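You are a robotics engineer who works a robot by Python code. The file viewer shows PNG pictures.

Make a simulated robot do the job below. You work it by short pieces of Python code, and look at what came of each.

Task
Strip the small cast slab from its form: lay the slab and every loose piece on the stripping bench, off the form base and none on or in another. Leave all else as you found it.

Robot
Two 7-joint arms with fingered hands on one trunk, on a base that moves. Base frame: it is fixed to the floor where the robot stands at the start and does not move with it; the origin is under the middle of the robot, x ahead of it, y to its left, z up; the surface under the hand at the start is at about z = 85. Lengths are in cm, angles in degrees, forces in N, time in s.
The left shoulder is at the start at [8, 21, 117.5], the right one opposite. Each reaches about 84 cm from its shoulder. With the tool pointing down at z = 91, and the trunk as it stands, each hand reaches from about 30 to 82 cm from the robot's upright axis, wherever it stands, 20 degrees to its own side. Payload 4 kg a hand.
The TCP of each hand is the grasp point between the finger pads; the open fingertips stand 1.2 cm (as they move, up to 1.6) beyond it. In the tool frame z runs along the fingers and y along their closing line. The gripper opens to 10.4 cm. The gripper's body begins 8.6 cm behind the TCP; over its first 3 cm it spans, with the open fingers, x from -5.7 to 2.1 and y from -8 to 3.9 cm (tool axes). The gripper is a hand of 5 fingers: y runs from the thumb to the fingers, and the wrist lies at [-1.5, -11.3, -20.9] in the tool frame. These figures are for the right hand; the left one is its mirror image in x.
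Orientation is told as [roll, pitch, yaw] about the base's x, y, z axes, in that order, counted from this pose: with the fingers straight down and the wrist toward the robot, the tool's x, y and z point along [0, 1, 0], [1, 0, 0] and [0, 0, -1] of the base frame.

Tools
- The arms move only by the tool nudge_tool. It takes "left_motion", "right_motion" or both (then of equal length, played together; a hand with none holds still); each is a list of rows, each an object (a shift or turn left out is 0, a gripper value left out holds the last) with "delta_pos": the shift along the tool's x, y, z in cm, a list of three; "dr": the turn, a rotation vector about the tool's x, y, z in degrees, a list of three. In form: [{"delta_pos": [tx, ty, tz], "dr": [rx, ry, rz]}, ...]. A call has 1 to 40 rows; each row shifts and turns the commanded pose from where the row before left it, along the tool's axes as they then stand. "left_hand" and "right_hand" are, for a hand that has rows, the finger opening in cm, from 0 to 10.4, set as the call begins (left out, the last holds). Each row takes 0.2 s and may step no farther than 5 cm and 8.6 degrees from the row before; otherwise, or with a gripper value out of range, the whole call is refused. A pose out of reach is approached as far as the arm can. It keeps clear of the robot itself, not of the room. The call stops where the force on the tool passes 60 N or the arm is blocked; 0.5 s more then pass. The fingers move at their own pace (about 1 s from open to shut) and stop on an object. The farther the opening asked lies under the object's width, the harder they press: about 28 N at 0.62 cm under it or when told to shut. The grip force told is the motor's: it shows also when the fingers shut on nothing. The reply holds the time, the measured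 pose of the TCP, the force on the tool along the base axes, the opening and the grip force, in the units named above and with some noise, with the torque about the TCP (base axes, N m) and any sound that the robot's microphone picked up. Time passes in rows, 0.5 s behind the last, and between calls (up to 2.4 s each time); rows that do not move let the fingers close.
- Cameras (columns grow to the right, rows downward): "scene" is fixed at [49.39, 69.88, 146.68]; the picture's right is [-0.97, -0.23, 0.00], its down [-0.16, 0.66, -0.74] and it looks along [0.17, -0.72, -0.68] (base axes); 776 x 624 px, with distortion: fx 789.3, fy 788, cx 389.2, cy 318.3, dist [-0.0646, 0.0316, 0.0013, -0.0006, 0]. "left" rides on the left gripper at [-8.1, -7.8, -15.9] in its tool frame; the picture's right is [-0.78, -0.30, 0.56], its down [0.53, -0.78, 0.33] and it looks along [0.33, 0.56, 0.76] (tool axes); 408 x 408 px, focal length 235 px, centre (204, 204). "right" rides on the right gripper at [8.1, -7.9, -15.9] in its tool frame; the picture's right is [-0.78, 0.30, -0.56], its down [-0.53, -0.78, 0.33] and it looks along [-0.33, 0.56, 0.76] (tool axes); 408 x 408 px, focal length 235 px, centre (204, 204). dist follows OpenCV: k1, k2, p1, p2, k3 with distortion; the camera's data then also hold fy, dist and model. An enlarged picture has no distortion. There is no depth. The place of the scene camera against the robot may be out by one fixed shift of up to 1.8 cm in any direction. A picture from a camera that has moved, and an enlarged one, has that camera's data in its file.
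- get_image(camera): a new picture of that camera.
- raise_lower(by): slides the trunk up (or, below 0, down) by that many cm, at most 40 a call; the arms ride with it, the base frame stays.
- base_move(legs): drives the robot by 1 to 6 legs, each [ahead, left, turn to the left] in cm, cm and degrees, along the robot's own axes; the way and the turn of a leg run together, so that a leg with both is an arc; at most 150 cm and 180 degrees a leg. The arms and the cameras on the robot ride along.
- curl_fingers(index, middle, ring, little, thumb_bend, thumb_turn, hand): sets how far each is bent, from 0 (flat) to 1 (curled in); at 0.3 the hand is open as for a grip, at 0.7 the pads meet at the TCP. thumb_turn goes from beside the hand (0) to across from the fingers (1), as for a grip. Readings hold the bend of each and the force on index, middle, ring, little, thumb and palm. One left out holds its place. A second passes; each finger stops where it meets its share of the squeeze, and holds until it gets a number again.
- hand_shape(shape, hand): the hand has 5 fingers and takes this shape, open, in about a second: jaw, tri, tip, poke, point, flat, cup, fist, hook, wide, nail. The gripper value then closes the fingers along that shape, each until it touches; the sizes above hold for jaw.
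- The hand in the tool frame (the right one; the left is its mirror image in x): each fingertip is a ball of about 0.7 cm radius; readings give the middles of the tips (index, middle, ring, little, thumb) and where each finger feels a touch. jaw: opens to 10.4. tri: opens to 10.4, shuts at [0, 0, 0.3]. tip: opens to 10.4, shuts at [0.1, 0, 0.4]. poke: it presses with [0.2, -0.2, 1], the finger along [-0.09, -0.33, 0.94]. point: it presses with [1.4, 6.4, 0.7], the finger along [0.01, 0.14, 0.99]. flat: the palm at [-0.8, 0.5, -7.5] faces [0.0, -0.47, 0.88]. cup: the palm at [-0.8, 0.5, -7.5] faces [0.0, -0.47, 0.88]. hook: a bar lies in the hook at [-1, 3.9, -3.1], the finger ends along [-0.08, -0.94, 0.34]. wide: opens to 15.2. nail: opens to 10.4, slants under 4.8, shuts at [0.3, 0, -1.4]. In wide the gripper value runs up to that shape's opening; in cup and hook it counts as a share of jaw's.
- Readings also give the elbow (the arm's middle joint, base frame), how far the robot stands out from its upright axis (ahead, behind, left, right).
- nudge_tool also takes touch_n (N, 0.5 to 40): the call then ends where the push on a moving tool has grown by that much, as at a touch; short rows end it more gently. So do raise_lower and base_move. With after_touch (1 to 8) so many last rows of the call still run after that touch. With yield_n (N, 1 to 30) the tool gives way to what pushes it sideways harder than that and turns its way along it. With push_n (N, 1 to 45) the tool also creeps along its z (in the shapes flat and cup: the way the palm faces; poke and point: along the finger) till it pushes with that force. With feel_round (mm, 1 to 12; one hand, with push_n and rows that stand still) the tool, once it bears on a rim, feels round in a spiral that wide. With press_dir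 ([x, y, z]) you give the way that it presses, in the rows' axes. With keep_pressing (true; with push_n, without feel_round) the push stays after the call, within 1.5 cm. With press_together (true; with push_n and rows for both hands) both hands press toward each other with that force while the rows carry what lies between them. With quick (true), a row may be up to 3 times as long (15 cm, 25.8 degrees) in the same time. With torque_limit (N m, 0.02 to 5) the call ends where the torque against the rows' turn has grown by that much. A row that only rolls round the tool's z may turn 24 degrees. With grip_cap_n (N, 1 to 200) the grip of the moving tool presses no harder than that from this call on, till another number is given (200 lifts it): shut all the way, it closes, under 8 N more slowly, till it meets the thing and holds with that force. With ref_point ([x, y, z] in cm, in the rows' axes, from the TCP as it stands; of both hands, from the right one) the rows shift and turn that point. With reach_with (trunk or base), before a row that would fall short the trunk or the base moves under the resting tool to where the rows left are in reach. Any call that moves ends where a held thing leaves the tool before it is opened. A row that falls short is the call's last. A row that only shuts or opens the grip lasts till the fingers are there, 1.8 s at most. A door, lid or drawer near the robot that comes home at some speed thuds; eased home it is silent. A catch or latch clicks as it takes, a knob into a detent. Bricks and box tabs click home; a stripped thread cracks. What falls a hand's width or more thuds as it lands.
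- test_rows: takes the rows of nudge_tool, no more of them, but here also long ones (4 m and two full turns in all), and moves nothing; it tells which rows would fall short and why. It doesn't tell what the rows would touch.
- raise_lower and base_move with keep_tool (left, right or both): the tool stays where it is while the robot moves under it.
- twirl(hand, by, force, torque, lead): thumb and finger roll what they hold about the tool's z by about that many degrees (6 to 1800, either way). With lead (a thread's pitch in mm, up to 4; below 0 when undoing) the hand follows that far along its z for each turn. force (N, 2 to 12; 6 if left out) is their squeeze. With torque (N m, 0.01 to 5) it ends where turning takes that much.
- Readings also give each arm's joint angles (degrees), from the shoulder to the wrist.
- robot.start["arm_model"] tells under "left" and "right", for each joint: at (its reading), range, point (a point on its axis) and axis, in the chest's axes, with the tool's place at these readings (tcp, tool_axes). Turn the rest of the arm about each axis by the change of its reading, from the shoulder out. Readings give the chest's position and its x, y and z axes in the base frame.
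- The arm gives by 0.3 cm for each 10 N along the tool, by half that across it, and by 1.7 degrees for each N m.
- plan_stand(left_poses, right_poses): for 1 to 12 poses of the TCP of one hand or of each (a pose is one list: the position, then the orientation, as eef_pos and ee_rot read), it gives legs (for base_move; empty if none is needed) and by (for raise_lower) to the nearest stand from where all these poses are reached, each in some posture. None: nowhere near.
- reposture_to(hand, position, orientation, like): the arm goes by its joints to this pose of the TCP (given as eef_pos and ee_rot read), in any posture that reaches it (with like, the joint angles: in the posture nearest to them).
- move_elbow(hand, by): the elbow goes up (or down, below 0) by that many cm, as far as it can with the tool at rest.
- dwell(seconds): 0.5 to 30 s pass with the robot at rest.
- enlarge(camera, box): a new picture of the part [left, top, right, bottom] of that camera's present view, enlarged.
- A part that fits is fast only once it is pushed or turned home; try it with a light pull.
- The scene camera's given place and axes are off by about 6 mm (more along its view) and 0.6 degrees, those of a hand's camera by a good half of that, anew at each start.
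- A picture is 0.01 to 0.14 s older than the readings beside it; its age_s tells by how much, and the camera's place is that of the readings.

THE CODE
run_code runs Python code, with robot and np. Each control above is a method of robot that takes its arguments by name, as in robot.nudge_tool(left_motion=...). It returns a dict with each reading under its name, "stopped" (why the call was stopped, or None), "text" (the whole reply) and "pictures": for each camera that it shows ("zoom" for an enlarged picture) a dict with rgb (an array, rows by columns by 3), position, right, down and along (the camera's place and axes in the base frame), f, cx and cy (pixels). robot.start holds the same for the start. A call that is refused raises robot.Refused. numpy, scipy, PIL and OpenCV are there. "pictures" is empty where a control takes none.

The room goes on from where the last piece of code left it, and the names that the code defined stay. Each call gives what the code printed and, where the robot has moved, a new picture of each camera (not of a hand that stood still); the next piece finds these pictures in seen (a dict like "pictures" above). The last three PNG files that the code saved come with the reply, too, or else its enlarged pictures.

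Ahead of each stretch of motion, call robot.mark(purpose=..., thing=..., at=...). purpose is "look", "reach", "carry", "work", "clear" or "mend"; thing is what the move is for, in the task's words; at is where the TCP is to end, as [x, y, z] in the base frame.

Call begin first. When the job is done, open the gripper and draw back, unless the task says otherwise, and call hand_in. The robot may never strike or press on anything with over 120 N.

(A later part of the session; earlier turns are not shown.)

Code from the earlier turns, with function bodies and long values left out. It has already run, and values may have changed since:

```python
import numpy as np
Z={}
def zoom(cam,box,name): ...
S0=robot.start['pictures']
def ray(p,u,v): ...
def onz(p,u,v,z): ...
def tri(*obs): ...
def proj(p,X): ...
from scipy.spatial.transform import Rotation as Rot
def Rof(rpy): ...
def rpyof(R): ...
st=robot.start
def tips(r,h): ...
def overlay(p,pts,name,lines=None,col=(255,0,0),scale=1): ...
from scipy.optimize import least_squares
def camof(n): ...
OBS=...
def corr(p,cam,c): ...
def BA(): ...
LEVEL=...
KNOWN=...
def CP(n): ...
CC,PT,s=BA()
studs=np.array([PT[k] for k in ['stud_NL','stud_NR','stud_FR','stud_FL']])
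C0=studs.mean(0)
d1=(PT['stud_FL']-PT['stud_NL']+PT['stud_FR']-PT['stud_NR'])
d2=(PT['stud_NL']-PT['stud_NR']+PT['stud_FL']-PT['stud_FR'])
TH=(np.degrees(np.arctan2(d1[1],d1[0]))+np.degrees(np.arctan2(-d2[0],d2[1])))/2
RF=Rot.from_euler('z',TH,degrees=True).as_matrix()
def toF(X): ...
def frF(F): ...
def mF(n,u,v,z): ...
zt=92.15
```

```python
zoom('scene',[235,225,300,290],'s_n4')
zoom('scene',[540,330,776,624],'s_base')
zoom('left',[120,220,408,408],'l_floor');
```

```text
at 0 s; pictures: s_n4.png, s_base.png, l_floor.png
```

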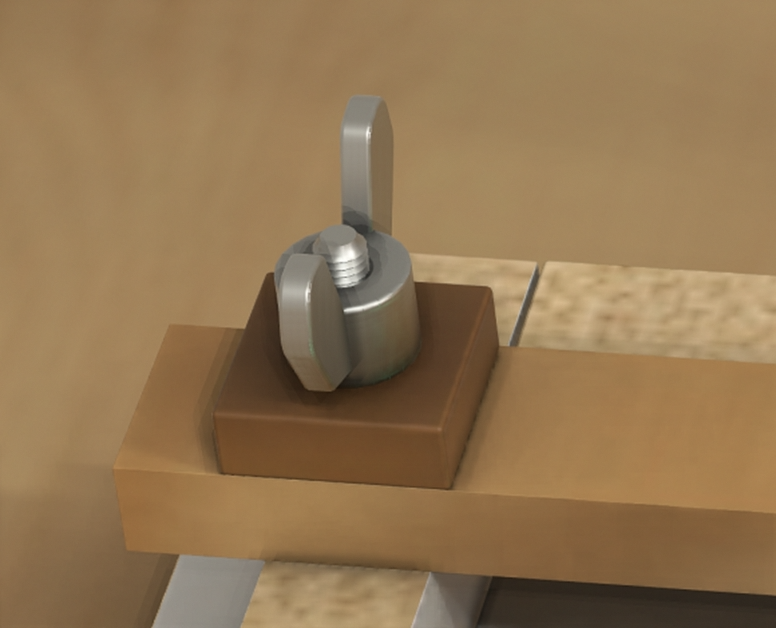

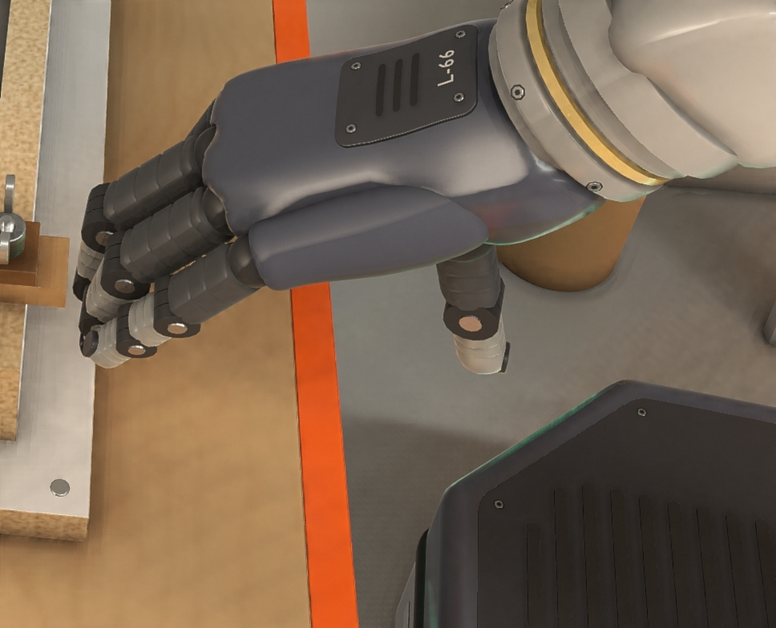

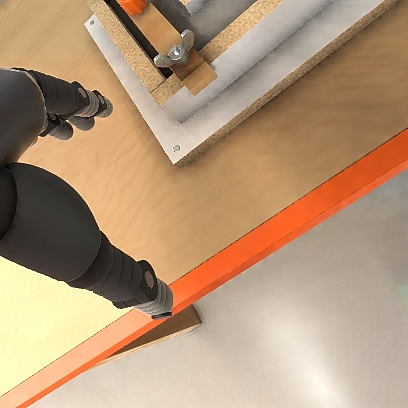

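```python
print('bench far-left corner',mF('l_left',65,254,85.3), 'edge pts',mF('l_left',65,280,85.3),mF('l_left',287,0,85.3),mF('l_floor',0,398,85.3),mF('l_floor',408,143,85.3))
print('leg foot',mF('l_floor',202,322,0),mF('l_floor',193,305,0))
print('brown thing', onz(CP('s_base'),575,290,0),onz(CP('s_base'),510,265,0),onz(CP('s_base'),615,265,0))
for z in [15,25,30,35]: print(z,onz(CP('s_base'),445,488,z),onz(CP('s_base'),625,380,z))
print('slab top', [ (z,mF('l_pinR',143,300,z)) for z in [90,90.2,90.4,90.6]])
print('pin', [ (z,mF('s_pinR',372,478,z)) for z in [90,90.2,90.4,90.6]])
print('pin head top', [ (z,mF('s_pinR',357,110,z)) for z in [95.6,95.8,96]],[mF('s_pinR',u,v,95.8) for u,v in [(264,115),(451,125)]])
print('pin head bottom', [ (z,mF('s_pinR',352,310,z)) for z in [93.2,93.4,93.6]])
AM=st['arm_model']
def fk(h,q):
    m=AM[h];R=np.eye(3);t=np.zeros(3);pts=[]
    for i in range(7):
        a=np.array(m['axis'][i]);a=a/np.linalg.norm(a);p=np.array(m['point'][i])
        pts.append(R@p+t)
        Ri=Rot.from_rotvec(a*np.radians(q[i]-m['at'][i])).as_matrix()
        t=R@(p-Ri@p)+t;R=R@Ri
    return R@np.array(m['tcp'])+t,R@np.array(m['tool_axes']).T,pts
def ik(h,p,R,q0,w=0.002):
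    rg=np.array(AM[h]['range']);lo=rg[:,0]+3;hi=rg[:,1]-3
    def f(q):
        P,Q,_=fk(h,q);return np.r_[P-p,Rot.from_matrix(Q@R.T).as_rotvec()*30,w*(q-q0)]
    s=least_squares(f,np.clip(q0,lo+.1,hi-.1),bounds=(lo,hi),max_nfev=40)
    return s.x,np.linalg.norm(s.fun[:6])
def RFt(yaw=0,pitch=0,roll=0): # tool orientation in form axes -> base
    return RF@Rof([roll,pitch,yaw])
import time
def scan(h,F,stand,yaws):
    u,v,z=stand;out=[]
    for sg in (1,-1):
        q=np.array(AM[h]['at']);last=None
        for y in [a*sg for a in yaws]:
            q,e=ik(h,np.array(F)-[u,v,z],Rof([0,0,y]),q)
            if e>0.3: break
            last=y
        out.append(last)
    return out[::-1]
t0=time.time()
for stand in [(-67.8,-9.5,117.5),(-58,0,117.5),(-58,0,127),(-55,0,127),(-55,0,135)]:
    print(stand,[scan('right',F,stand,range(0,151,15)) for F in [(-9.5,-11.5,95),(9.5,-11.5,95),(9.5,0,90),(-15,-40,87),(10,-40,87)]],time.time()-t0)
```

```text
bench far-left corner [41.21 67.16 85.3 ] edge pts [34.77 67.39 85.3 ] [42.11  8.7  85.3 ] [-22.24  51.1   85.3 ] [-23.01   3.13  85.3 ]
leg foot [-20.44  60.17   0.  ] [-15.15  60.25   0.  ]
brown thing [  7.38 -53.84   0.  ] [ 14.18 -55.63   0.  ] [  3.01 -58.4    0.  ]
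15 [ 23.3  -16.25  15.  ] [  7.39 -31.64  15.  ]
25 [25.15 -9.72 25.  ] [ 10.45 -23.93  25.  ]
30 [26.07 -6.45 30.  ] [ 11.99 -20.08  30.  ]
35 [27.   -3.19 35.  ] [ 13.52 -16.22  35.  ]
slab top [(90, array([-2.69, -8.03, 90.  ])), (90.2, array([-2.88, -7.88, 90.2 ])), (90.4, array([-3.07, -7.74, 90.4 ])), (90.6, array([-3.25, -7.59, 90.6 ]))]
pin [(90, array([  0.08, -11.64,  90.  ])), (90.2, array([  0.04, -11.41,  90.2 ])), (90.4, array([ -0.01, -11.18,  90.4 ])), (90.6, array([ -0.05, -10.95,  90.6 ]))]
pin head top [(95.6, array([  0.05, -11.67,  95.6 ])), (95.8, array([  0.01, -11.41,  95.8 ])), (96, array([ -0.04, -11.16,  96.  ]))] [array([  1.06, -11.21,  95.8 ]), array([ -1.11, -11.25,  95.8 ])]
pin head bottom [(93.2, array([  0.09, -10.93,  93.2 ])), (93.4, array([  0.05, -10.69,  93.4 ])), (93.6, array([  0.01, -10.45,  93.6 ]))]
(-67.8, -9.5, 117.5) [[-90, 120], [None, None], [None, None], [-150, 150], [None, None]] 1.6423933506011963
(-58, 0, 117.5) [[-150, 150], [-75, 75], [-45, 75], [-150, 150], [-90, 30]] 4.82390832901001
(-58, 0, 127) [[-150, 150], [-75, 75], [-30, 60], [-150, 150], [-75, 15]] 7.945532321929932
(-55, 0, 127) [[-150, 150], [-75, 90], [-45, 75], [-150, 150], [-90, 30]] 11.38712215423584
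(-55, 0, 135) [[-150, 150], [-75, 75], [-30, 60], [-150, 150], [-75, 15]] 15.166460275650024
at 0 s; pictures: none, as the robot has not moved
```

```python
from scipy.spatial.transform import Slerp
LAST={'r':st}
def upd(r):
    LAST['r']=r;return r
def pose(h,r=None):
    r=r or LAST['r'];return np.array(r[h+'_eef_pos'],float),Rof(r[h+'_ee_rot'])
def show(r,hs=('left','right')):
    print('t',r.get('t'),'stopped:',r.get('stopped'))
    for h in hs:
        p,R=pose(h,r)
        print(h,'F',toF(p),'rot',rpyof(RF.T@R),'f',np.array(r[h+'_wrist_force'])@RF,'m',np.array(r[h+'_moment'])@RF,'w',r[h+'_width'],'g',r[h+'_finger_force'],'ff',r[h+'_finger forces'])
    extra=[l for l in r['text'].split('\n') if not l.startswith(('left_','right_','t:','trunk','robot x','stands','chest'))]
    if extra: print(' | '.join(extra))
robot.mark(purpose='reach',thing='wing nuts of the form',at=list(frF([-9.45,-11.5,100])))
r=upd(robot.raise_lower(by=9))
r=upd(robot.base_move(legs=[[13.5,10.6,7.9]]))
show(r);print(r['robot x, y, heading'],toF(r['chest position']))
r=upd(robot.hand_shape(shape='tip',hand='right'))
r=upd(robot.hand_shape(shape='tip',hand='left'))
print(r['text'])
```

```text
t 3.7 stopped: None
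left F [ -9.71  34.93 110.13] rot [-0.1   0.2   0.27] f [-0.03 -0.2   0.1 ] m [0.   0.01 0.03] w 10.38 g 0.0 ff [0.1, 0.0, 0.1, 0.0, 0.0, 0.1]
right F [  7.21  -1.32 111.18] rot [-0.2   0.1   0.17] f [-0.26  0.34 -0.7 ] m [-0.02 -0.01  0.01] w 10.34 g 0.0 ff [0.0, 0.1, 0.1, 0.0, 0.0, 0.0]
[12.71, 11.68, 7.8] [-53.53   0.37 126.48]
t: 5.5
left_eef_pos: [51.52, 51.65, 110.24]
left_ee_rot: [-0.1, 0.1, 8.1]
left_wrist_force: [-0.1, -0.2, -0.2]
left_moment: [-0.03, -0.01, 0.01]
left_width: 10.35
left_finger_force: 0.0
left_shape: tip
left_bend: [0.31, 0.9, 0.92, 0.92, 0.3, 0.97]
left_finger forces: [0.1, 0.1, 0.0, 0.0, 0.0, 0.0]
left_fingertips: [[-0.05, 5.84, 0.28], [0.83, -0.31, -4.26], [2.45, -0.68, -5.04], [3.68, -0.95, -5.48], [-0.05, -5.88, 0.2]]
left_joint angles: [54.2, 46.0, -26.9, 114.4, 39.7, -113.7, 1.6]
left_elbow: [26.19, 51.72, 104.6]
right_eef_pos: [73.27, 18.03, 111.16]
right_ee_rot: [-0.2, 0.1, 7.9]
right_wrist_force: [0.6, 0.6, 0.5]
right_moment: [0.05, -0.02, -0.02]
right_width: 10.4
right_finger_force: 0.2
right_shape: tip
right_bend: [0.3, 0.93, 0.95, 0.96, 0.3, 0.97]
right_finger forces: [0.0, 0.0, 0.0, 0.0, 0.0, 0.1]
right_fingertips: [[0.13, 5.82, 0.23], [-0.91, -0.45, -4.68], [-2.49, -0.85, -5.55], [-3.64, -0.78, -6.2], [-0.02, -5.99, 0.17]]
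right_joint angles: [-28.2, 60.5, 8.3, 74.4, -20.4, -98.2, 12.2]
right_elbow: [43.56, 6.54, 110.2]
trunk travel left (down, up): [-64.0, 20.0]
robot x, y, heading: [12.7, 11.67, 7.8]
stands out: [67.8, 27.0, 45.1, 29.6]
chest position: [12.93, 11.49, 126.46]
chest axes: [[0.9904, 0.1379, -0.0027], [-0.1379, 0.9905, -0.0013], [0.0025, 0.0016, 1.0]]
at 6 s; pictures: scene, right, left
```

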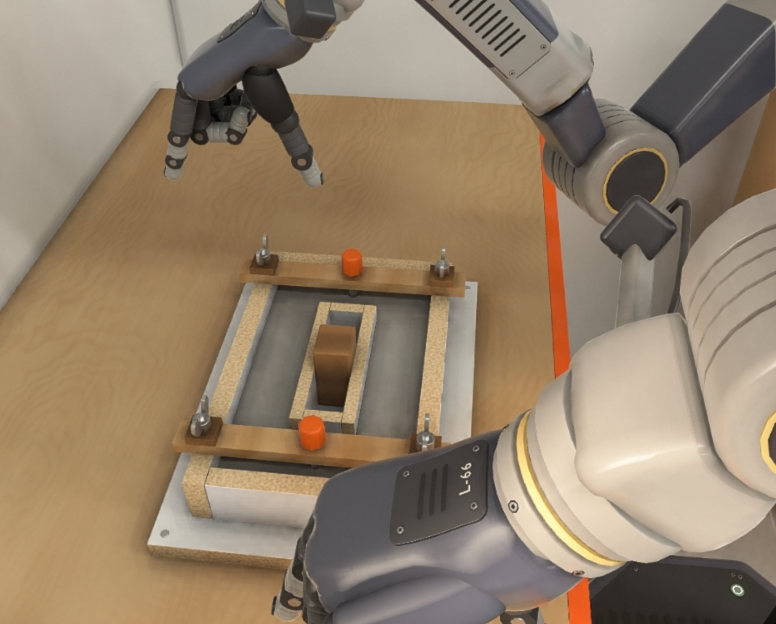

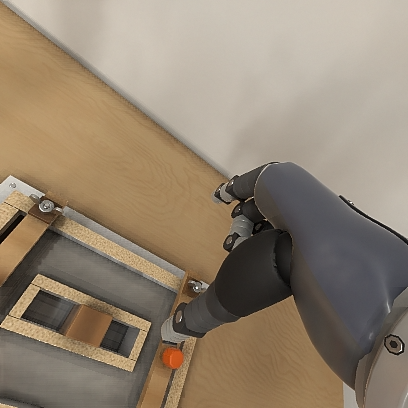

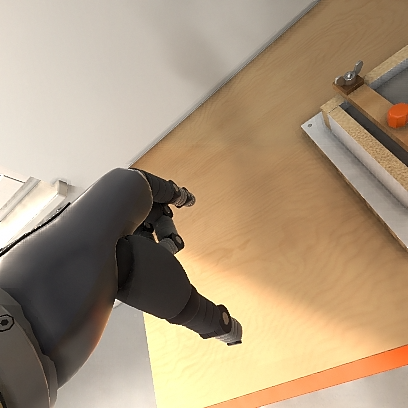

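```python
def boxl(u0,u1,v0,v1,z0,z1,top_only=False):
    c=lambda a,b,z: frF([a,b,z]);L=[]
    for z in ([z1] if top_only else [z0,z1]):
        P=[c(u0,v0,z),c(u1,v0,z),c(u1,v1,z),c(u0,v1,z)];L+=[(P[i],P[(i+1)%4]) for i in range(4)]
    return L
ML=boxl(-13.5,13.5,-19,19,85.3,87.15,True)+boxl(-10.35,-8.5,-15.85,15.85,87.15,92.15,True)+boxl(8.5,10.35,-15.85,15.85,87.15,92.15,True)+boxl(-2.9,2.9,-7.9,7.9,87,92.1,True)+boxl(-1.7,1.7,-1.9,1.9,87,94.52,True)
STUD={'NL':np.array([-9.45,11.5,95.5]),'NR':np.array([-9.45,-11.5,95.5]),'FR':np.array([9.45,-11.5,95.5]),'FL':np.array([9.45,11.5,95.5])}
MP=[frF(v) for v in STUD.values()]+[frF([0,11.5,95.8]),frF([0,-11.5,95.8])]
def zo(cam,box,name,pts=None,lines=None):
    zoom(cam,box,name);overlay(CP(name),MP if pts is None else pts,name,ML if lines is None else lines)
zo('right',[0,170,120,290],'r1_a')
zo('right',[110,260,240,390],'r1_b')
zo('left',[290,50,408,168],'l1_a')
print(proj(CP('r1_a'),MP),proj(CP('r1_b'),MP),proj(CP('l1_a'),MP))
```

```text
[[-429.15  811.75]
 [ 490.63  994.44]
 [ 678.98  402.09]
 [ 161.01  123.75]
 [ -66.66  386.34]
 [ 605.01  648.02]] [[-741.35  466.78]
 [ 107.65  635.41]
 [ 281.5    88.64]
 [-196.61 -168.28]
 [-406.76   74.11]
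 [ 213.23  315.65]] [[ 643.25  408.09]
 [2088.14 -312.91]
 [ 934.06 -434.05]
 [ 211.6    87.58]
 [ 387.78  212.31]
 [1374.37 -403.65]]
at 6 s; pictures: r1_a.png, r1_b.png, l1_a.png
```

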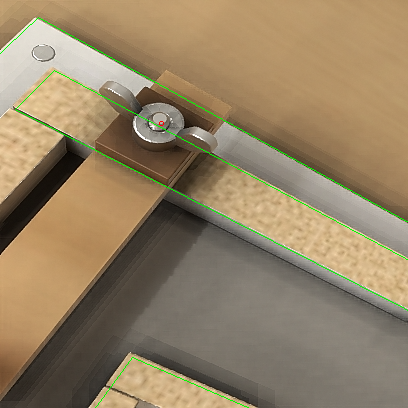

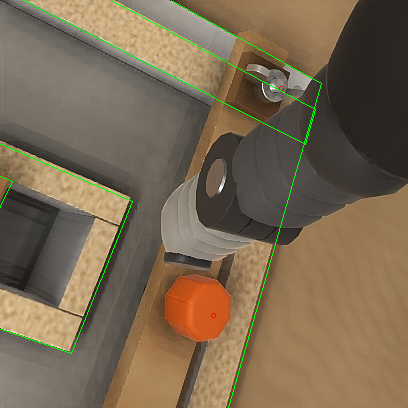

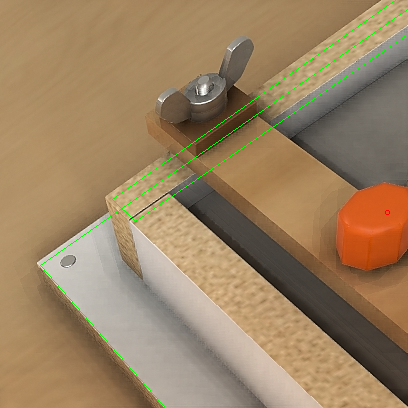

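```python
OBS['stud_FL']+=[('r1_a',161,118),('l1_a',203,77)]
OBS['scr_FL']+=[('r1_a',43,52),('l1_a',68,261)]
OBS['core_FL']+=[('r1_a',131,352)]
OBS['stud_FR']+=[('r1_b',277,87)]
OBS['core_FR']+=[('r1_b',132,199)]
OBS['core_NR']+=[('r1_b',72,352)]
CC,PT,s=BA();print(CC)
for k in OBS:
    print(k,toF(PT[k]),[ (n,np.round(proj(CP(n),PT[k])[0]-[u,v],1).tolist()) for n,u,v in OBS[k]])

def PF(F,yaw=0,pitch=0,roll=0): return (frF(F),RFt(yaw,pitch,roll))
def path(p0,wps,v=3.5,w=7.0,rnd=4.0,ease=True):
    """poses (base frame) along waypoints with rounded corners; v cm/row, w deg/row"""
    W=[p0]+list(wps);P=np.array([x[0] for x in W]);Rs=Rot.from_matrix(np.array([x[1] for x in W]))
    n=len(W)-1;L=np.linalg.norm(np.diff(P,axis=0),axis=1)
    ts=np.linspace(0,n,60*n+1)
    def lin(t):
        i=min(int(t),n-1);return P[i]+(P[i+1]-P[i])*(t-i)
    pts=np.array([lin(t) for t in ts])
    for i in range(1,n):
        d=min(rnd,0.5*L[i-1],0.5*L[i])
        if d<1e-3: continue
        ta,tb=i-d/L[i-1],i+d/L[i];A,B=lin(ta),lin(tb)
        for j,t in enumerate(ts):
            if ta<=t<=tb:
                s_=0.5*(t-ta)/(i-ta) if t<=i else 0.5+0.5*(t-i)/(tb-i)
                pts[j]=(1-s_)**2*A+2*s_*(1-s_)*P[i]+s_**2*B
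    rs=Slerp(np.arange(n+1),Rs)(ts)
    dc=np.maximum(np.linalg.norm(np.diff(pts,axis=0),axis=1)/v,np.degrees((rs[1:]*rs[:-1].inv()).magnitude())/w)+1e-9
    c=np.r_[0,np.cumsum(dc)];T=c[-1]
    if ease:
        N=int(np.ceil(T+1.5));wt=np.ones(N)
        if N>=3: wt[0]=0.55;wt[-1]=0.35
        if N>=5: wt[-2]=0.75
    else:
        N=max(1,int(np.ceil(T-1e-6)));wt=np.ones(N)
    cs=np.cumsum(wt)/wt.sum()*T
    tt=np.interp(cs,c,ts);sl=Slerp(np.arange(n+1),Rs)(np.clip(tt,0,n))
    return [(np.array([np.interp(t,ts,pts[:,k]) for k in range(3)]),sl[i].as_matrix()) for i,t in enumerate(tt)]
def rows_of(p0,poses):
    p,R=p0;out=[]
    for q,Q in poses:
        out.append({'delta_pos':[float(x) for x in R.T@(q-p)],'dr':[float(x) for x in np.degrees(Rot.from_matrix(R.T@Q).as_rotvec())]});p,R=q,Q
    return out
def stretch(p0,poses,N):
    if len(poses)==N: return poses
    W=[p0]+poses;n=len(poses);t=np.linspace(0,n,N+1)[1:]
    P=np.array([x[0] for x in W]);sl=Slerp(np.arange(n+1),Rot.from_matrix(np.array([x[1] for x in W])))(t)
    return [(np.array([np.interp(a,np.arange(n+1),P[:,k]) for k in range(3)]),sl[i].as_matrix()) for i,a in enumerate(t)]
CMD={}
def cur(h): return CMD.get(h) or pose(h)
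def play(left=None,right=None,lw=None,rw=None,test=False,quiet=False,**kw):
    D={h:x for h,x in (('left',left),('right',right)) if x is not None}
    N=max(len(x) for x in D.values())
    D={h:stretch(cur(h),x,N) for h,x in D.items()}
    RW={h:rows_of(cur(h),x) for h,x in D.items()}
    if test:
        k=int(np.ceil(N/40))
        RW={h:rows_of(cur(h),x[::-1][::k][::-1]) for h,x in D.items()}
        r=robot.test_rows(**{h+'_motion':x for h,x in RW.items()});print(N,r['text']);return r
    nc=int(np.ceil(N/40));sz=int(np.ceil(N/nc))
    for i in range(0,N,sz):
        a={h+'_motion':x[i:i+sz] for h,x in RW.items()}
        if i==0:
            if lw is not None: a['left_hand']=lw
            if rw is not None: a['right_hand']=rw
        r=upd(robot.nudge_tool(**a,**kw))
        if r['stopped']: break
    for h in D:
        CMD[h]=D[h][-1]
        if r['stopped'] or any(k in kw for k in ('yield_n','push_n')) or np.linalg.norm(pose(h)[0]-CMD[h][0])>1.2: CMD.pop(h)
    if not quiet: show(r,tuple(D))
    return r
def go(left=None,right=None,v=3.5,w=7.0,rnd=4.0,ease=True,**kw):
    return play(left=None if left is None else path(cur('left'),left,v,w,rnd,ease),right=None if right is None else path(cur('right'),right,v,w,rnd,ease),**kw)
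def hold(h,n): return [cur(h)]*n
go(left=[PF([-9.45,13,101],-20),PF([-9.45,11.5,98.5],-20)],right=[PF([-9,-11.5,102],20),PF([-9.45,-11.5,98.5],20)],test=True);
```

```text
{'scene': array([ 1.67,  0.27,  0.2 ,  0.09, -0.49, -0.13]), 'left': array([ 0.06, -0.82, -0.25, -0.04, -0.04,  0.16]), 'right': array([-0.02, -0.12,  0.54,  0.1 ,  0.29,  0.12])}
stud_NL [-9.35 11.51 95.37] [('s_n1', [-1.4, 4.1]), ('l_n1', [1.5, -0.2])]
stud_NR [ -9.37 -11.59  95.3 ] [('s_far', [-0.8, -1.7]), ('r_n1', [-1.1, 0.6])]
stud_FR [  9.62 -11.6   95.31] [('s_far', [1.2, -0.2]), ('r_n2', [-1.7, 0.0]), ('r1_b', [3.4, -0.7])]
stud_FL [ 9.78 11.48 95.33] [('s_n2', [-1.0, 4.2]), ('l_all', [-1.4, -3.2]), ('r1_a', [0.4, -0.1]), ('l1_a', [2.1, 6.7])]
scr_NL [-12.22  17.89  86.85] [('s_near', [0.1, -0.3]), ('l_all', [-0.1, 0.0])]
scr_FL [12.61 17.86 86.87] [('s_near', [-0.1, -0.7]), ('l_all', [0.0, 0.2]), ('r1_a', [0.2, -1.3]), ('l1_a', [0.6, 0.9])]
scr_NR [-12.18 -17.85  86.85] [('s_far', [-2.3, -0.4]), ('r_n1', [-0.4, 1.2])]
core_NR [-2.79 -8.01 91.8 ] [('s_core', [-1.0, 0.2]), ('l_core', [-0.4, -0.2]), ('r_all', [0.4, 0.7]), ('r1_b', [-0.9, 0.1])]
core_FR [ 3.11 -8.04 91.77] [('s_core', [2.6, -0.2]), ('l_core', [-0.9, -0.1]), ('r_all', [0.1, 0.2]), ('r1_b', [0.0, -0.2])]
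core_FL [ 3.18  7.95 91.78] [('s_core', [-3.1, -1.3]), ('l_core', [0.3, 0.2]), ('r1_a', [-0.5, 0.3])]
w_NR [-1.55 -1.97 94.28] [('s_core', [-0.5, 0.2]), ('l_core', [0.2, 0.1])]
w_FR [ 1.87 -2.01 94.22] [('s_core', [1.3, 0.1]), ('l_core', [-0.5, -0.4])]
w_FL [ 1.81  1.88 94.26] [('s_core', [-0.2, 0.1]), ('l_core', [0.1, 0.0])]
w_NL [-1.58  1.92 94.27] [('s_core', [-0.1, 1.1]), ('l_core', [0.1, -0.2])]
barL_N1 [-11.96  10.24  92.98] [('s_n1', [3.4, 2.3]), ('l_n1', [-0.5, -2.8])]
barL_N2 [-11.9   12.76  92.98] [('s_n1', [-1.0, -3.0]), ('l_n1', [-0.3, 1.2])]
barR_N1 [-11.91 -10.32  93.02] [('s_far', [0.6, 1.8]), ('r_n1', [0.8, -0.2])]
barR_N2 [-11.91 -12.89  92.98] [('s_far', [0.3, -0.3]), ('r_n1', [-0.1, -0.3])]
sideN_L [-10.34  15.94  91.93] [('s_near', [0.6, 0.6]), ('l_n1', [-0.1, -1.2])]
sideN_Lb [-10.31  16.    86.94] [('s_near', [0.1, 0.1]), ('l_n1', [-0.0, -0.1])]
sideN_Li [-8.45 15.97 91.97] [('s_near', [-0.4, -0.4]), ('l_n1', [0.1, 0.7])]
base_NL [-13.42  19.17  86.95] [('s_near', [0.4, 0.3]), ('l_all', [-0.0, -0.2])]
10 every row is in reach
left fingertips at the last pose, as now bent (base frame): [[60.5, 27.3, 98.2], [54.8, 29.6, 102.8], [54.7, 31.2, 103.5], [54.8, 32.4, 104.0], [49.1, 29.9, 98.3]]
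right fingertips at the last pose, as now bent (base frame): [[63.2, 8.5, 98.4], [58.1, 4.8, 103.3], [58.5, 3.2, 104.1], [59.0, 2.2, 104.8], [52.8, 3.0, 98.4]]
at 6 s; pictures: scene
```

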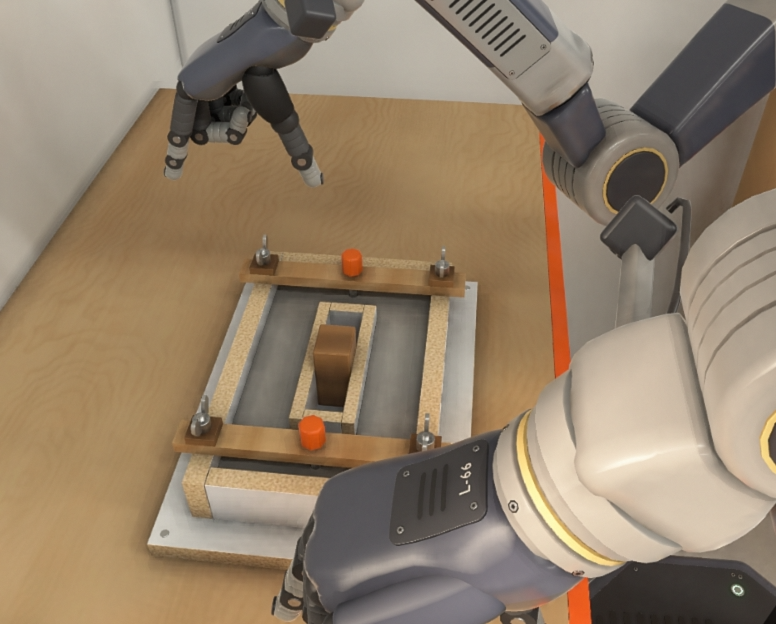

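```python
C0=frF([0.17,-0.05,0]);C0[2]=0
STUD={'NL':np.array([-9.52,11.55,95.33]),'NR':np.array([-9.54,-11.54,95.33]),'FR':np.array([9.47,-11.55,95.33]),'FL':np.array([9.58,11.53,95.33])}
def wing(n,a,b,z=95.7):
    A,B=mF(n,*a,z),mF(n,*b,z);d=A-B
    return (A+B)/2,np.linalg.norm(d),np.degrees(np.arctan2(d[1],d[0]))%180
print('NR',wing('r_n1',(84,100),(286,160)))
print('FL',wing('r1_a',(100,86),(216,146)))
print('FR',wing('r_n2',(184,47),(281,104),95.9))
print('NL',wing('l_n1',(215,73),(110,163),95.9))
print('wing tri NR',toF(tri((CP('s_far'),663,187),(CP('r_n1'),272,152))[0]))
def idx_pose(F,yaw,off):  # TCP pose that puts the index tip (tool offset off) at F
    R=RFt(yaw);return (frF(F)-R@np.array(off),R)
def ring(c,a,rad,z): return np.array([c[0]+rad*np.cos(np.radians(a)),c[1]+rad*np.sin(np.radians(a)),z])
YR=15
tgt=idx_pose(ring(STUD['NR'],30,1.75,98.0),YR,[0.1,2.9,0.4])
robot.mark(purpose='reach',thing='near right wing nut',at=list(idx_pose(ring(STUD['NR'],30,1.75,95.2),YR,[0.1,2.9,0.4])[0]))
r=go(right=[(tgt[0]+[0,0,5],tgt[1]),tgt],rw=4.5)
print(r['right_fingertips'],toF(tips(r,'right')))
def look(cam,F,half,name,pts=None,lines=(),r=None):
    p=robot.get_image(camera=cam)['pictures'][cam]
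    c=proj(corr(p,cam,CC[cam]),frF(F))[0];H,W=p['rgb'].shape[:2]
    x0=int(np.clip(c[0]-half,0,W-2*half));y0=int(np.clip(c[1]-half,0,H-2*half))
    zoom(cam,[x0,y0,x0+2*half,y0+2*half],name)
    if pts is not None or len(lines): overlay(CP(name),pts,name,list(lines))
    return CP(name)
pts=[frF(STUD['NR'])]+list(tips(r,'right')[[0,4]])
p=look('right',STUD['NR']+[0,0,1],50,'r2',pts);print(proj(p,pts))
p=look('scene',STUD['NR']+[0,0,1.5],50,'s2',pts);print(proj(p,pts))
```

```text
NR (array([ -9.48, -11.53,  95.7 ]), np.float64(3.9302295078204805), np.float64(91.75386324074944))
FL (array([ 9.49, 11.54, 95.7 ]), np.float64(3.934246898040077), np.float64(91.02384957661393))
FR (array([  9.71, -11.57,  95.9 ]), np.float64(3.4955578053177687), np.float64(94.45630792141213))
NL (array([-9.22, 11.54, 95.9 ]), np.float64(3.4695727715752964), np.float64(87.86192665922229))
wing tri NR [ -9.5 -13.1  96.2]
t 8.5 stopped: None
right F [-10.88 -11.72  98.55] rot [ 0.1  -0.3  14.77] f [-0.54  0.48  0.1 ] m [0.   0.01 0.01] w 4.46 g 0.1 ff [0.0, 0.0, 0.0, 0.0, 0.0, 0.0]
right joints allow a turn about the tool's z of: [210.0, -220.0]
[[0.0, 3.05, 0.4], [-0.91, -0.45, -4.68], [-2.5, -0.7, -5.58], [-3.64, -0.78, -6.2], [-0.02, -3.1, 0.3]] [[ -7.93 -10.94  98.17]
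 [-11.1  -12.73 103.23]
 [-10.94 -14.33 104.12]
 [-10.73 -15.45 104.74]
 [-13.87 -12.53  98.23]]
[[181.28 215.16]
 [267.8  115.24]
 [176.43 395.95]]
[[384.07 390.46]
 [289.44 269.11]
 [660.9  230.19]]
at 9 s; pictures: scene, right, r2.png, s2.png
```

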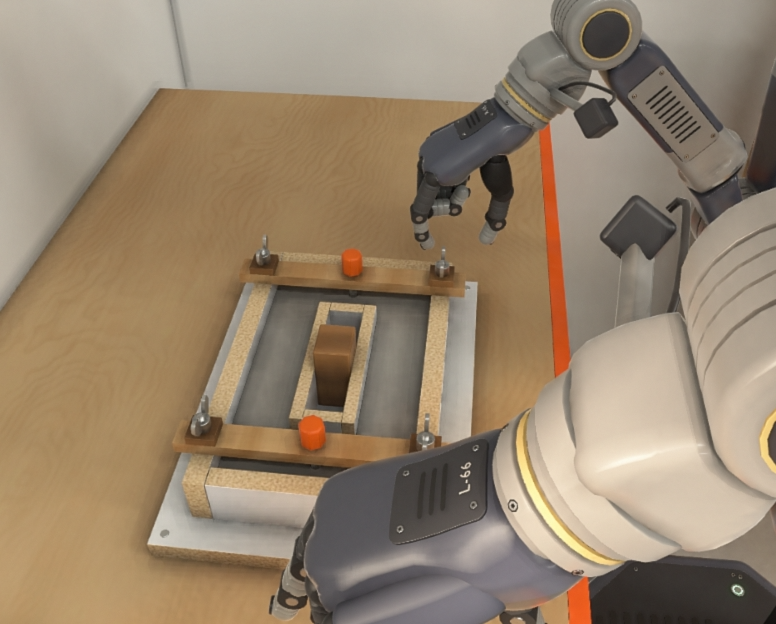

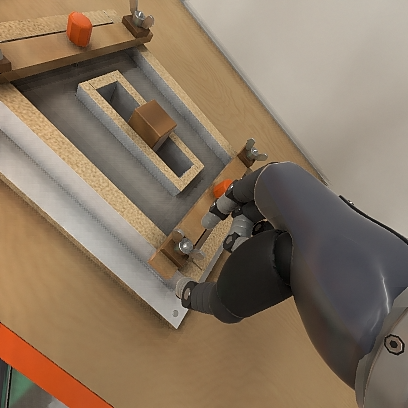

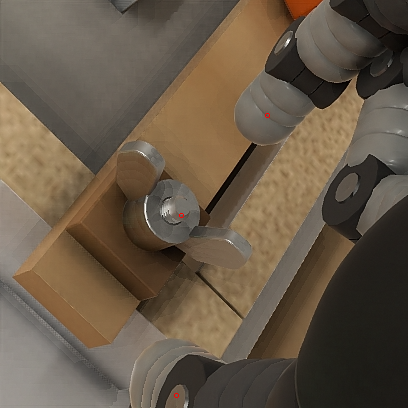

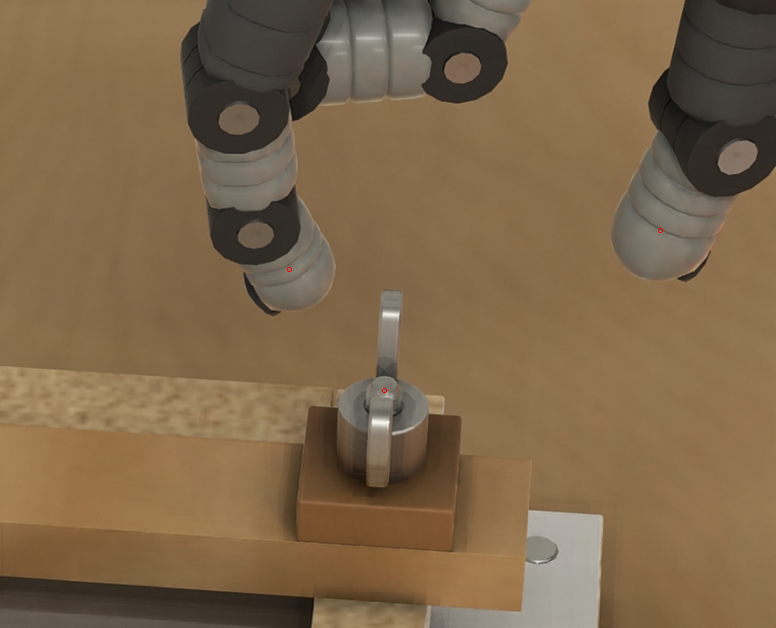

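```python
T=tips(LAST['r'],'right')
OBS['stud_NR']+=[('r2',178,205),('s2',385,385)]
KNOWN+=[('r2',T[0],266,113),('s2',T[0],293,268),('s2',T[4],661,231)]
CC,PT,s=BA();print(CC)
for k in ['stud_NL','stud_NR','stud_FR','stud_FL','scr_NR','w_NR']:
    print(k,toF(PT[k]),[ (n,np.round(proj(CP(n),PT[k])[0]-[u,v],1).tolist()) for n,u,v in OBS[k]])
for k in STUD: STUD[k]=toF(PT['stud_'+k])
OFF={'right':np.array([0.0,3.05,0.4])}
c=STUD['NR']
r=go(right=[idx_pose(ring(c,35,1.75,95.3),YR,OFF['right'])],v=1.5,touch_n=5)
if not r['stopped']:
    robot.mark(purpose='work',thing='near right wing nut',at=list(idx_pose(ring(c,170,1.75,95.3),YR,OFF['right'])[0]))
    r=play(right=[idx_pose(ring(c,a,1.75,95.3),YR,OFF['right']) for a in np.arange(50,171,10)],touch_n=20)
print(r['right_fingertips'],toF(tips(r,'right'))[0]-c)
p=look('right',c,45,'r3')
p=look('scene',c,45,'s3')
```

```text
{'scene': array([ 1.71,  0.26,  0.19,  0.07, -0.52, -0.07]), 'left': array([ 0.05, -0.8 , -0.26, -0.02, -0.06,  0.15]), 'right': array([-0.04, -0.09,  0.47,  0.16,  0.34,  0.18])}
stud_NL [-9.53 11.59 95.42] [('s_n1', [-0.8, 3.0]), ('l_n1', [0.9, -0.3])]
stud_NR [ -9.56 -11.47  95.39] [('s_far', [-0.5, -2.6]), ('r_n1', [-3.3, -0.7]), ('r2', [2.1, 7.5]), ('s2', [-0.5, 4.9])]
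stud_FR [  9.42 -11.51  95.37] [('s_far', [1.3, -0.5]), ('r_n2', [-2.4, -0.0]), ('r1_b', [3.2, -0.7])]
stud_FL [ 9.59 11.55 95.39] [('s_n2', [-1.1, 3.4]), ('l_all', [-1.6, -3.4]), ('r1_a', [0.3, -0.1]), ('l1_a', [2.2, 6.1])]
scr_NR [-12.37 -17.78  86.86] [('s_far', [-2.1, -0.6]), ('r_n1', [-0.6, 1.1])]
w_NR [-1.73 -1.89 94.3 ] [('s_core', [-0.5, 0.1]), ('l_core', [0.2, 0.2])]
t 10.2 stopped: None
right F [-11.07 -11.29  95.8 ] rot [ 0.1  -0.3  14.77] f [-0.28  0.14  0.4 ] m [ 0.01 -0.01  0.01] w 4.46 g 0.2 ff [0.1, 0.0, 0.0, 0.0, 0.0, 0.0]
right joints allow a turn about the tool's z of: [210.0, -220.0]
t 13.3 stopped: None
right F [-14.66 -11.82  95.81] rot [ 0.3   0.2  15.67] f [-8.94  4.04  2.6 ] m [-0.02 -0.1   0.18] w 4.0 g 0.0 ff [9.5, 0.1, 0.1, 0.0, 0.0, 0.0]
right joints allow a turn about the tool's z of: [220.0, -60.0]
[[0.13, 2.26, 0.37], [-0.91, -0.45, -4.68], [-2.5, -0.7, -5.58], [-3.64, -0.78, -6.2], [-0.02, -3.1, 0.3]] [-2.96  0.39  0.04]
at 13 s; pictures: scene, right, r3.png, s3.png
```

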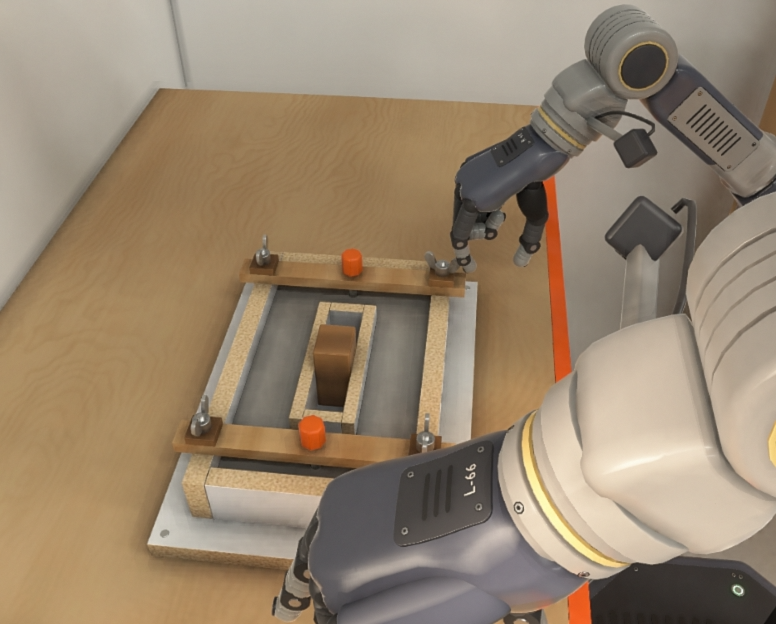

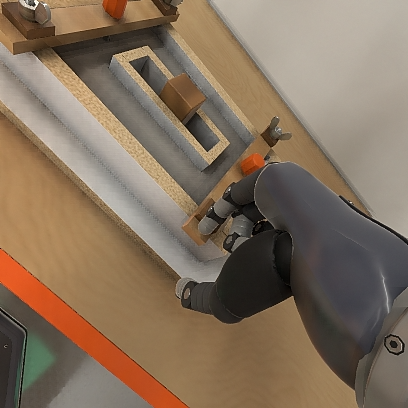

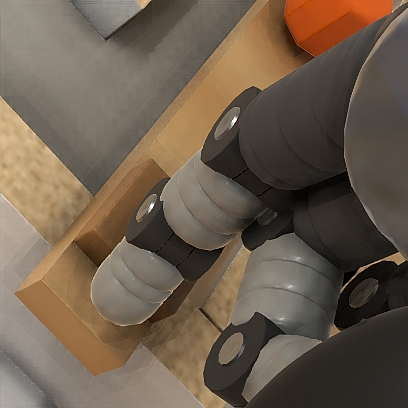

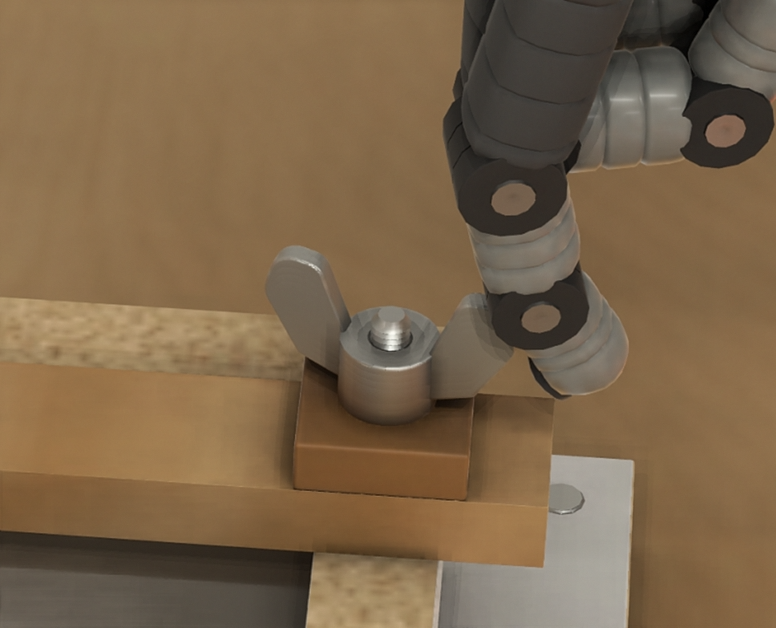

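```python
CMD['right']=idx_pose(ring(c,170,1.75,95.3),YR,OFF['right'])
robot.mark(purpose='mend',thing='near right wing nut',at=list(idx_pose(ring(c,100,2.5,95.2),YR,[0,5,0.3])[0]))
r=go(right=[idx_pose(ring(c,160,3.6,95.3),YR,OFF['right']),idx_pose(ring(c,135,4.6,95.3),YR,OFF['right'])],v=1.0,rnd=0.7)
r=play(right=hold('right',2),rw=8.6)
print(r['right_fingertips'],toF(tips(r,'right'))[0]-c)
p=look('right',c,55,'r3')
p=look('scene',c,55,'s3')
```

```text
t 14.9 stopped: None
right F [-15.74  -8.99  95.8 ] rot [ 0.2   0.1  15.07] f [0.41 1.56 0.9 ] m [ 0.02  0.01 -0.01] w 4.73 g 0.1 ff [0.0, 0.0, 0.0, 0.0, 0.0, 0.0]
right joints allow a turn about the tool's z of: [60.0, -230.0]
t 15.8 stopped: None
right F [-15.77  -9.    95.79] rot [ 0.2   0.1  15.07] f [-0.45 -0.34 -0.6 ] m [ 0.02 -0.02  0.  ] w 8.65 g 0.1 ff [0.0, 0.1, 0.1, 0.1, 0.1, 0.0]
right joints allow a turn about the tool's z of: [60.0, -230.0]
[[0.01, 5.07, 0.41], [-0.91, -0.45, -4.68], [-2.5, -0.7, -5.58], [-3.64, -0.78, -6.2], [0.03, -5.19, 0.27]] [-1.32  3.79 -0.02]
at 16 s; pictures: scene, right, r3.png, s3.png
```

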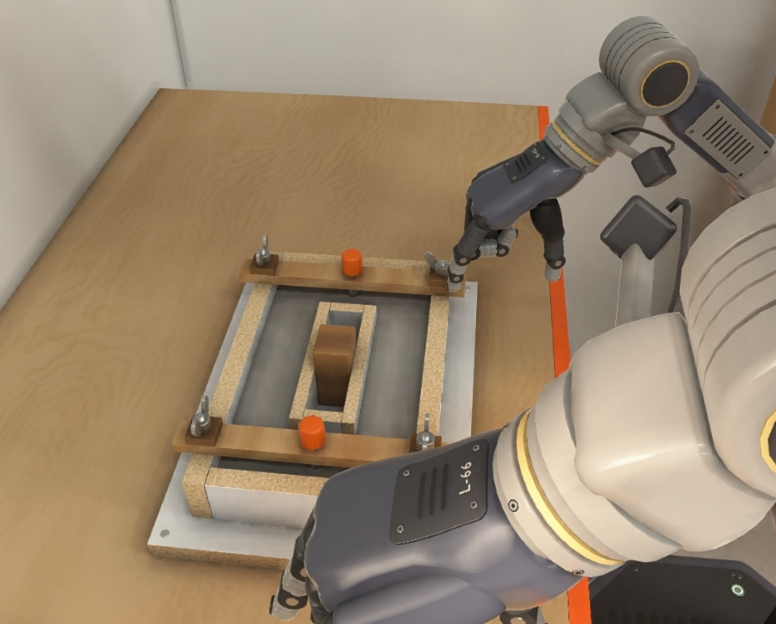

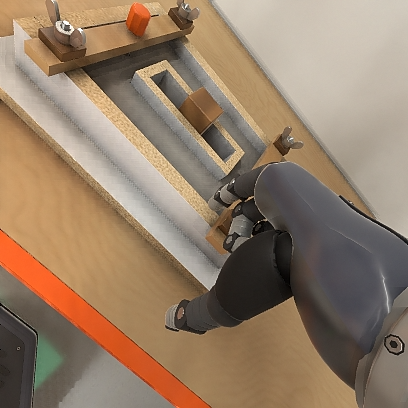

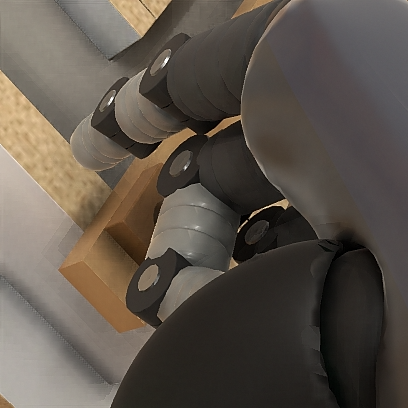

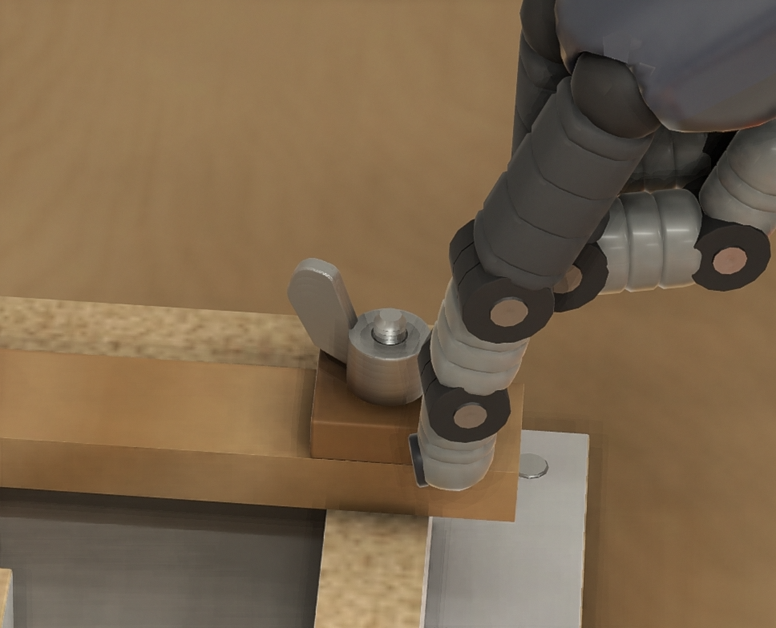

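```python
OFF['right']=np.array([0.0,5.07,0.4])
robot.mark(purpose='work',thing='near right wing nut',at=list(idx_pose(ring(c,200,1.5,95.2),YR,OFF['right'])[0]))
ps=[idx_pose(ring(c,a,rr,95.2),YR,OFF['right']) for a,rr in [(106,3.5),(103,3.0),(102,2.5),(103,2.0),(110,1.6)]+[(a,1.5) for a in np.arange(125,201,15)]]
r=play(right=ps,touch_n=10)
print(r['right_fingertips'],toF(tips(r,'right'))[0]-c)
p=look('scene',c,45,'s3')
```

```text
t 18.6 stopped: None
right F [-15.92 -13.27  95.82] rot [ 0.1   0.1  15.47] f [-0.76  1.82 -0.5 ] m [ 0.01 -0.    0.08] w 8.61 g 0.1 ff [2.1, 0.0, 0.1, 0.1, 0.1, 0.1]
right joints allow a turn about the tool's z of: [60.0, -60.0]
[[-0.12, 4.46, 0.54], [-0.91, -0.45, -4.68], [-2.5, -0.7, -5.58], [-3.64, -0.78, -6.2], [0.03, -5.19, 0.27]] [-2.03 -0.73 -0.12]
at 19 s; pictures: scene, right, s3.png
```

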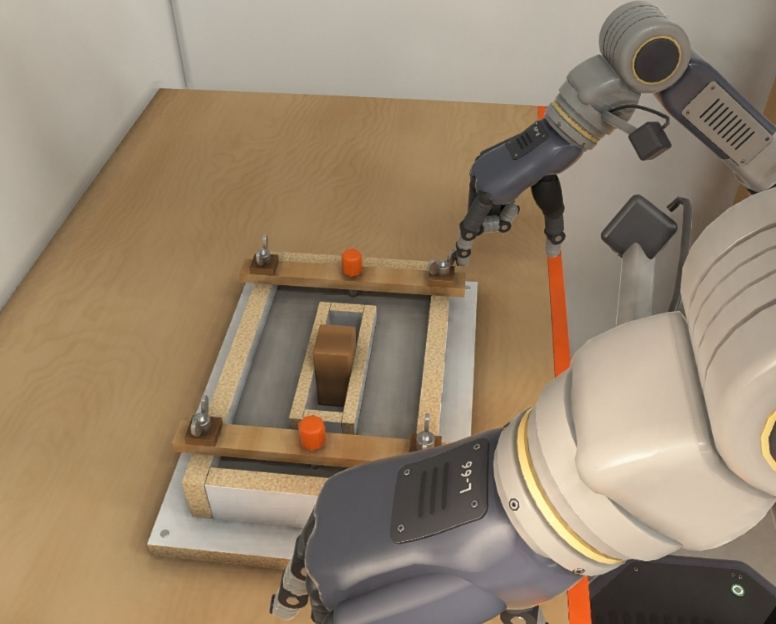

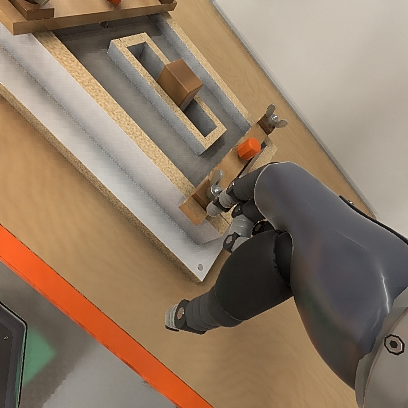

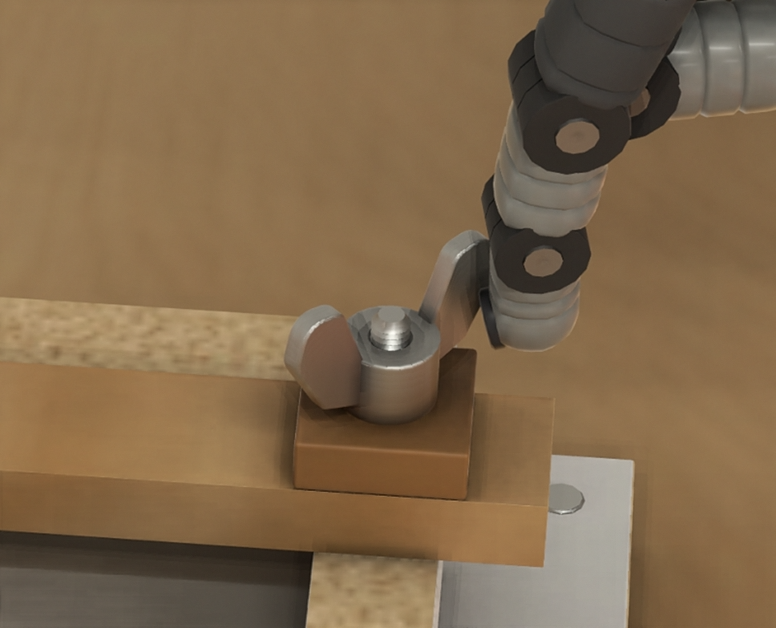

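```python
def spin_pose(h,c,a,z,yaw,rad=1.45,comp=0.65):
    b=(a-yaw)%360
    s_=np.interp(b,[0,135,175,305,345,360],[0,0,1,1,0,0])
    return idx_pose(ring(c,a,rad,z),yaw,OFF[h]-[0,comp*s_,0])
def fin(r,h,c):
    d=toF(tips(r,h))[0]-c;print(h,'tip tool',r[h+'_fingertips'][0],'r %.2f ang %.0f dz %.2f'%(np.hypot(*d[:2]),np.degrees(np.arctan2(d[1],d[0]))%360,d[2]))
robot.mark(purpose='work',thing='near right wing nut',at=list(spin_pose('right',c,290,95.2,YR)[0]))
r=play(right=[spin_pose('right',c,a,95.2,YR) for a in np.arange(200,291,18)],touch_n=10)
fin(r,'right',c)
p=look('scene',c,45,'s3')
```

```text
t 20.4 stopped: None
right F [-13.44 -14.11  95.64] rot [ 0.    0.3  14.87] f [-1.16 -1.86 -1.5 ] m [ 0.01  0.04 -0.06] w 8.73 g 0.0 ff [1.5, 0.0, 0.0, 0.0, 0.0, 0.0]
right joints allow a turn about the tool's z of: [70.0, -220.0]
right tip tool [-0.1, 5.51, 0.28] r 1.99 ang 318 dz -0.06
at 20 s; pictures: scene, right, s3.png
```

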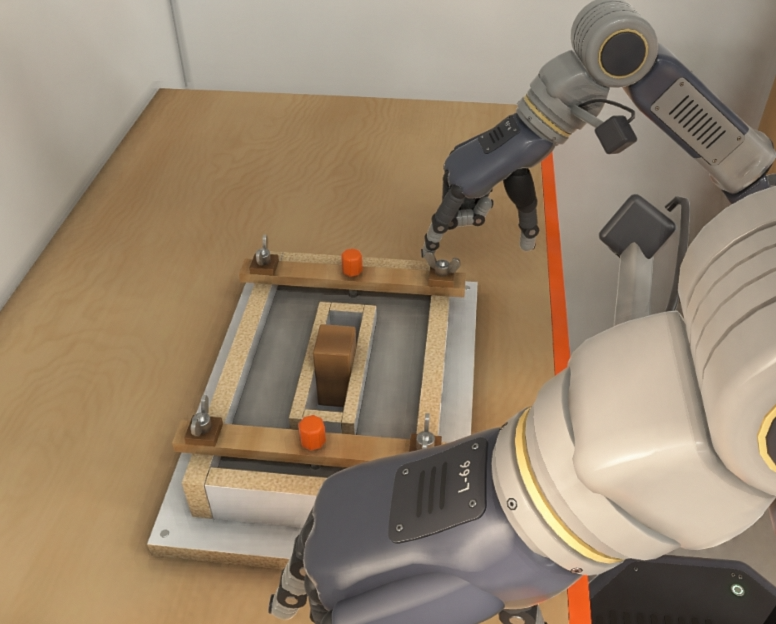

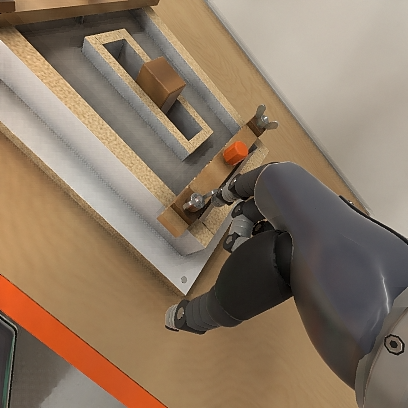

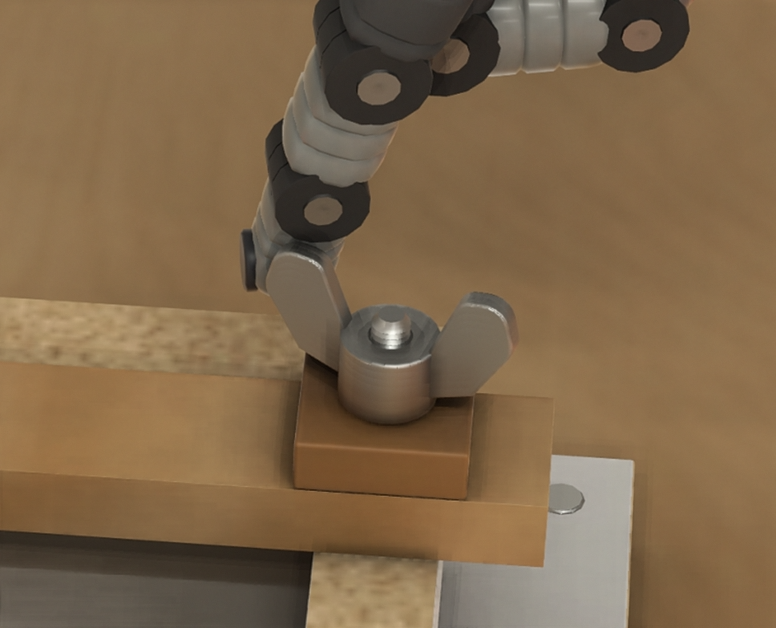

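```python
Z['s3a']=Z['s3']
z0=95.3
ps=[spin_pose('right',c,280,z0,YR,1.25,0.2),spin_pose('right',c,285,z0,YR,1.2,0.3)]+[spin_pose('right',c,a,z0+(a-290)/360*0.12,YR,1.2,0.3) for a in np.arange(305,290+721,23.5)]
robot.mark(purpose='work',thing='near right wing nut',at=list(ps[-1][0]))
r=play(right=ps)
fin(r,'right',c)
p=look('scene',c,45,'s3')
```

```text
t 27.5 stopped: None
right F [-14.01 -13.79  96.03] rot [ 0.1   0.2  15.27] f [-3.26 -0.97  0.1 ] m [-0.01  0.02 -0.01] w 8.65 g 0.1 ff [3.4, 0.0, 0.0, 0.0, 0.0, 0.0]
right joints allow a turn about the tool's z of: [220.0, -50.0]
right tip tool [-0.18, 4.61, 0.49] r 1.29 ang 272 dz 0.14
at 28 s; pictures: scene, right, s3.png
```

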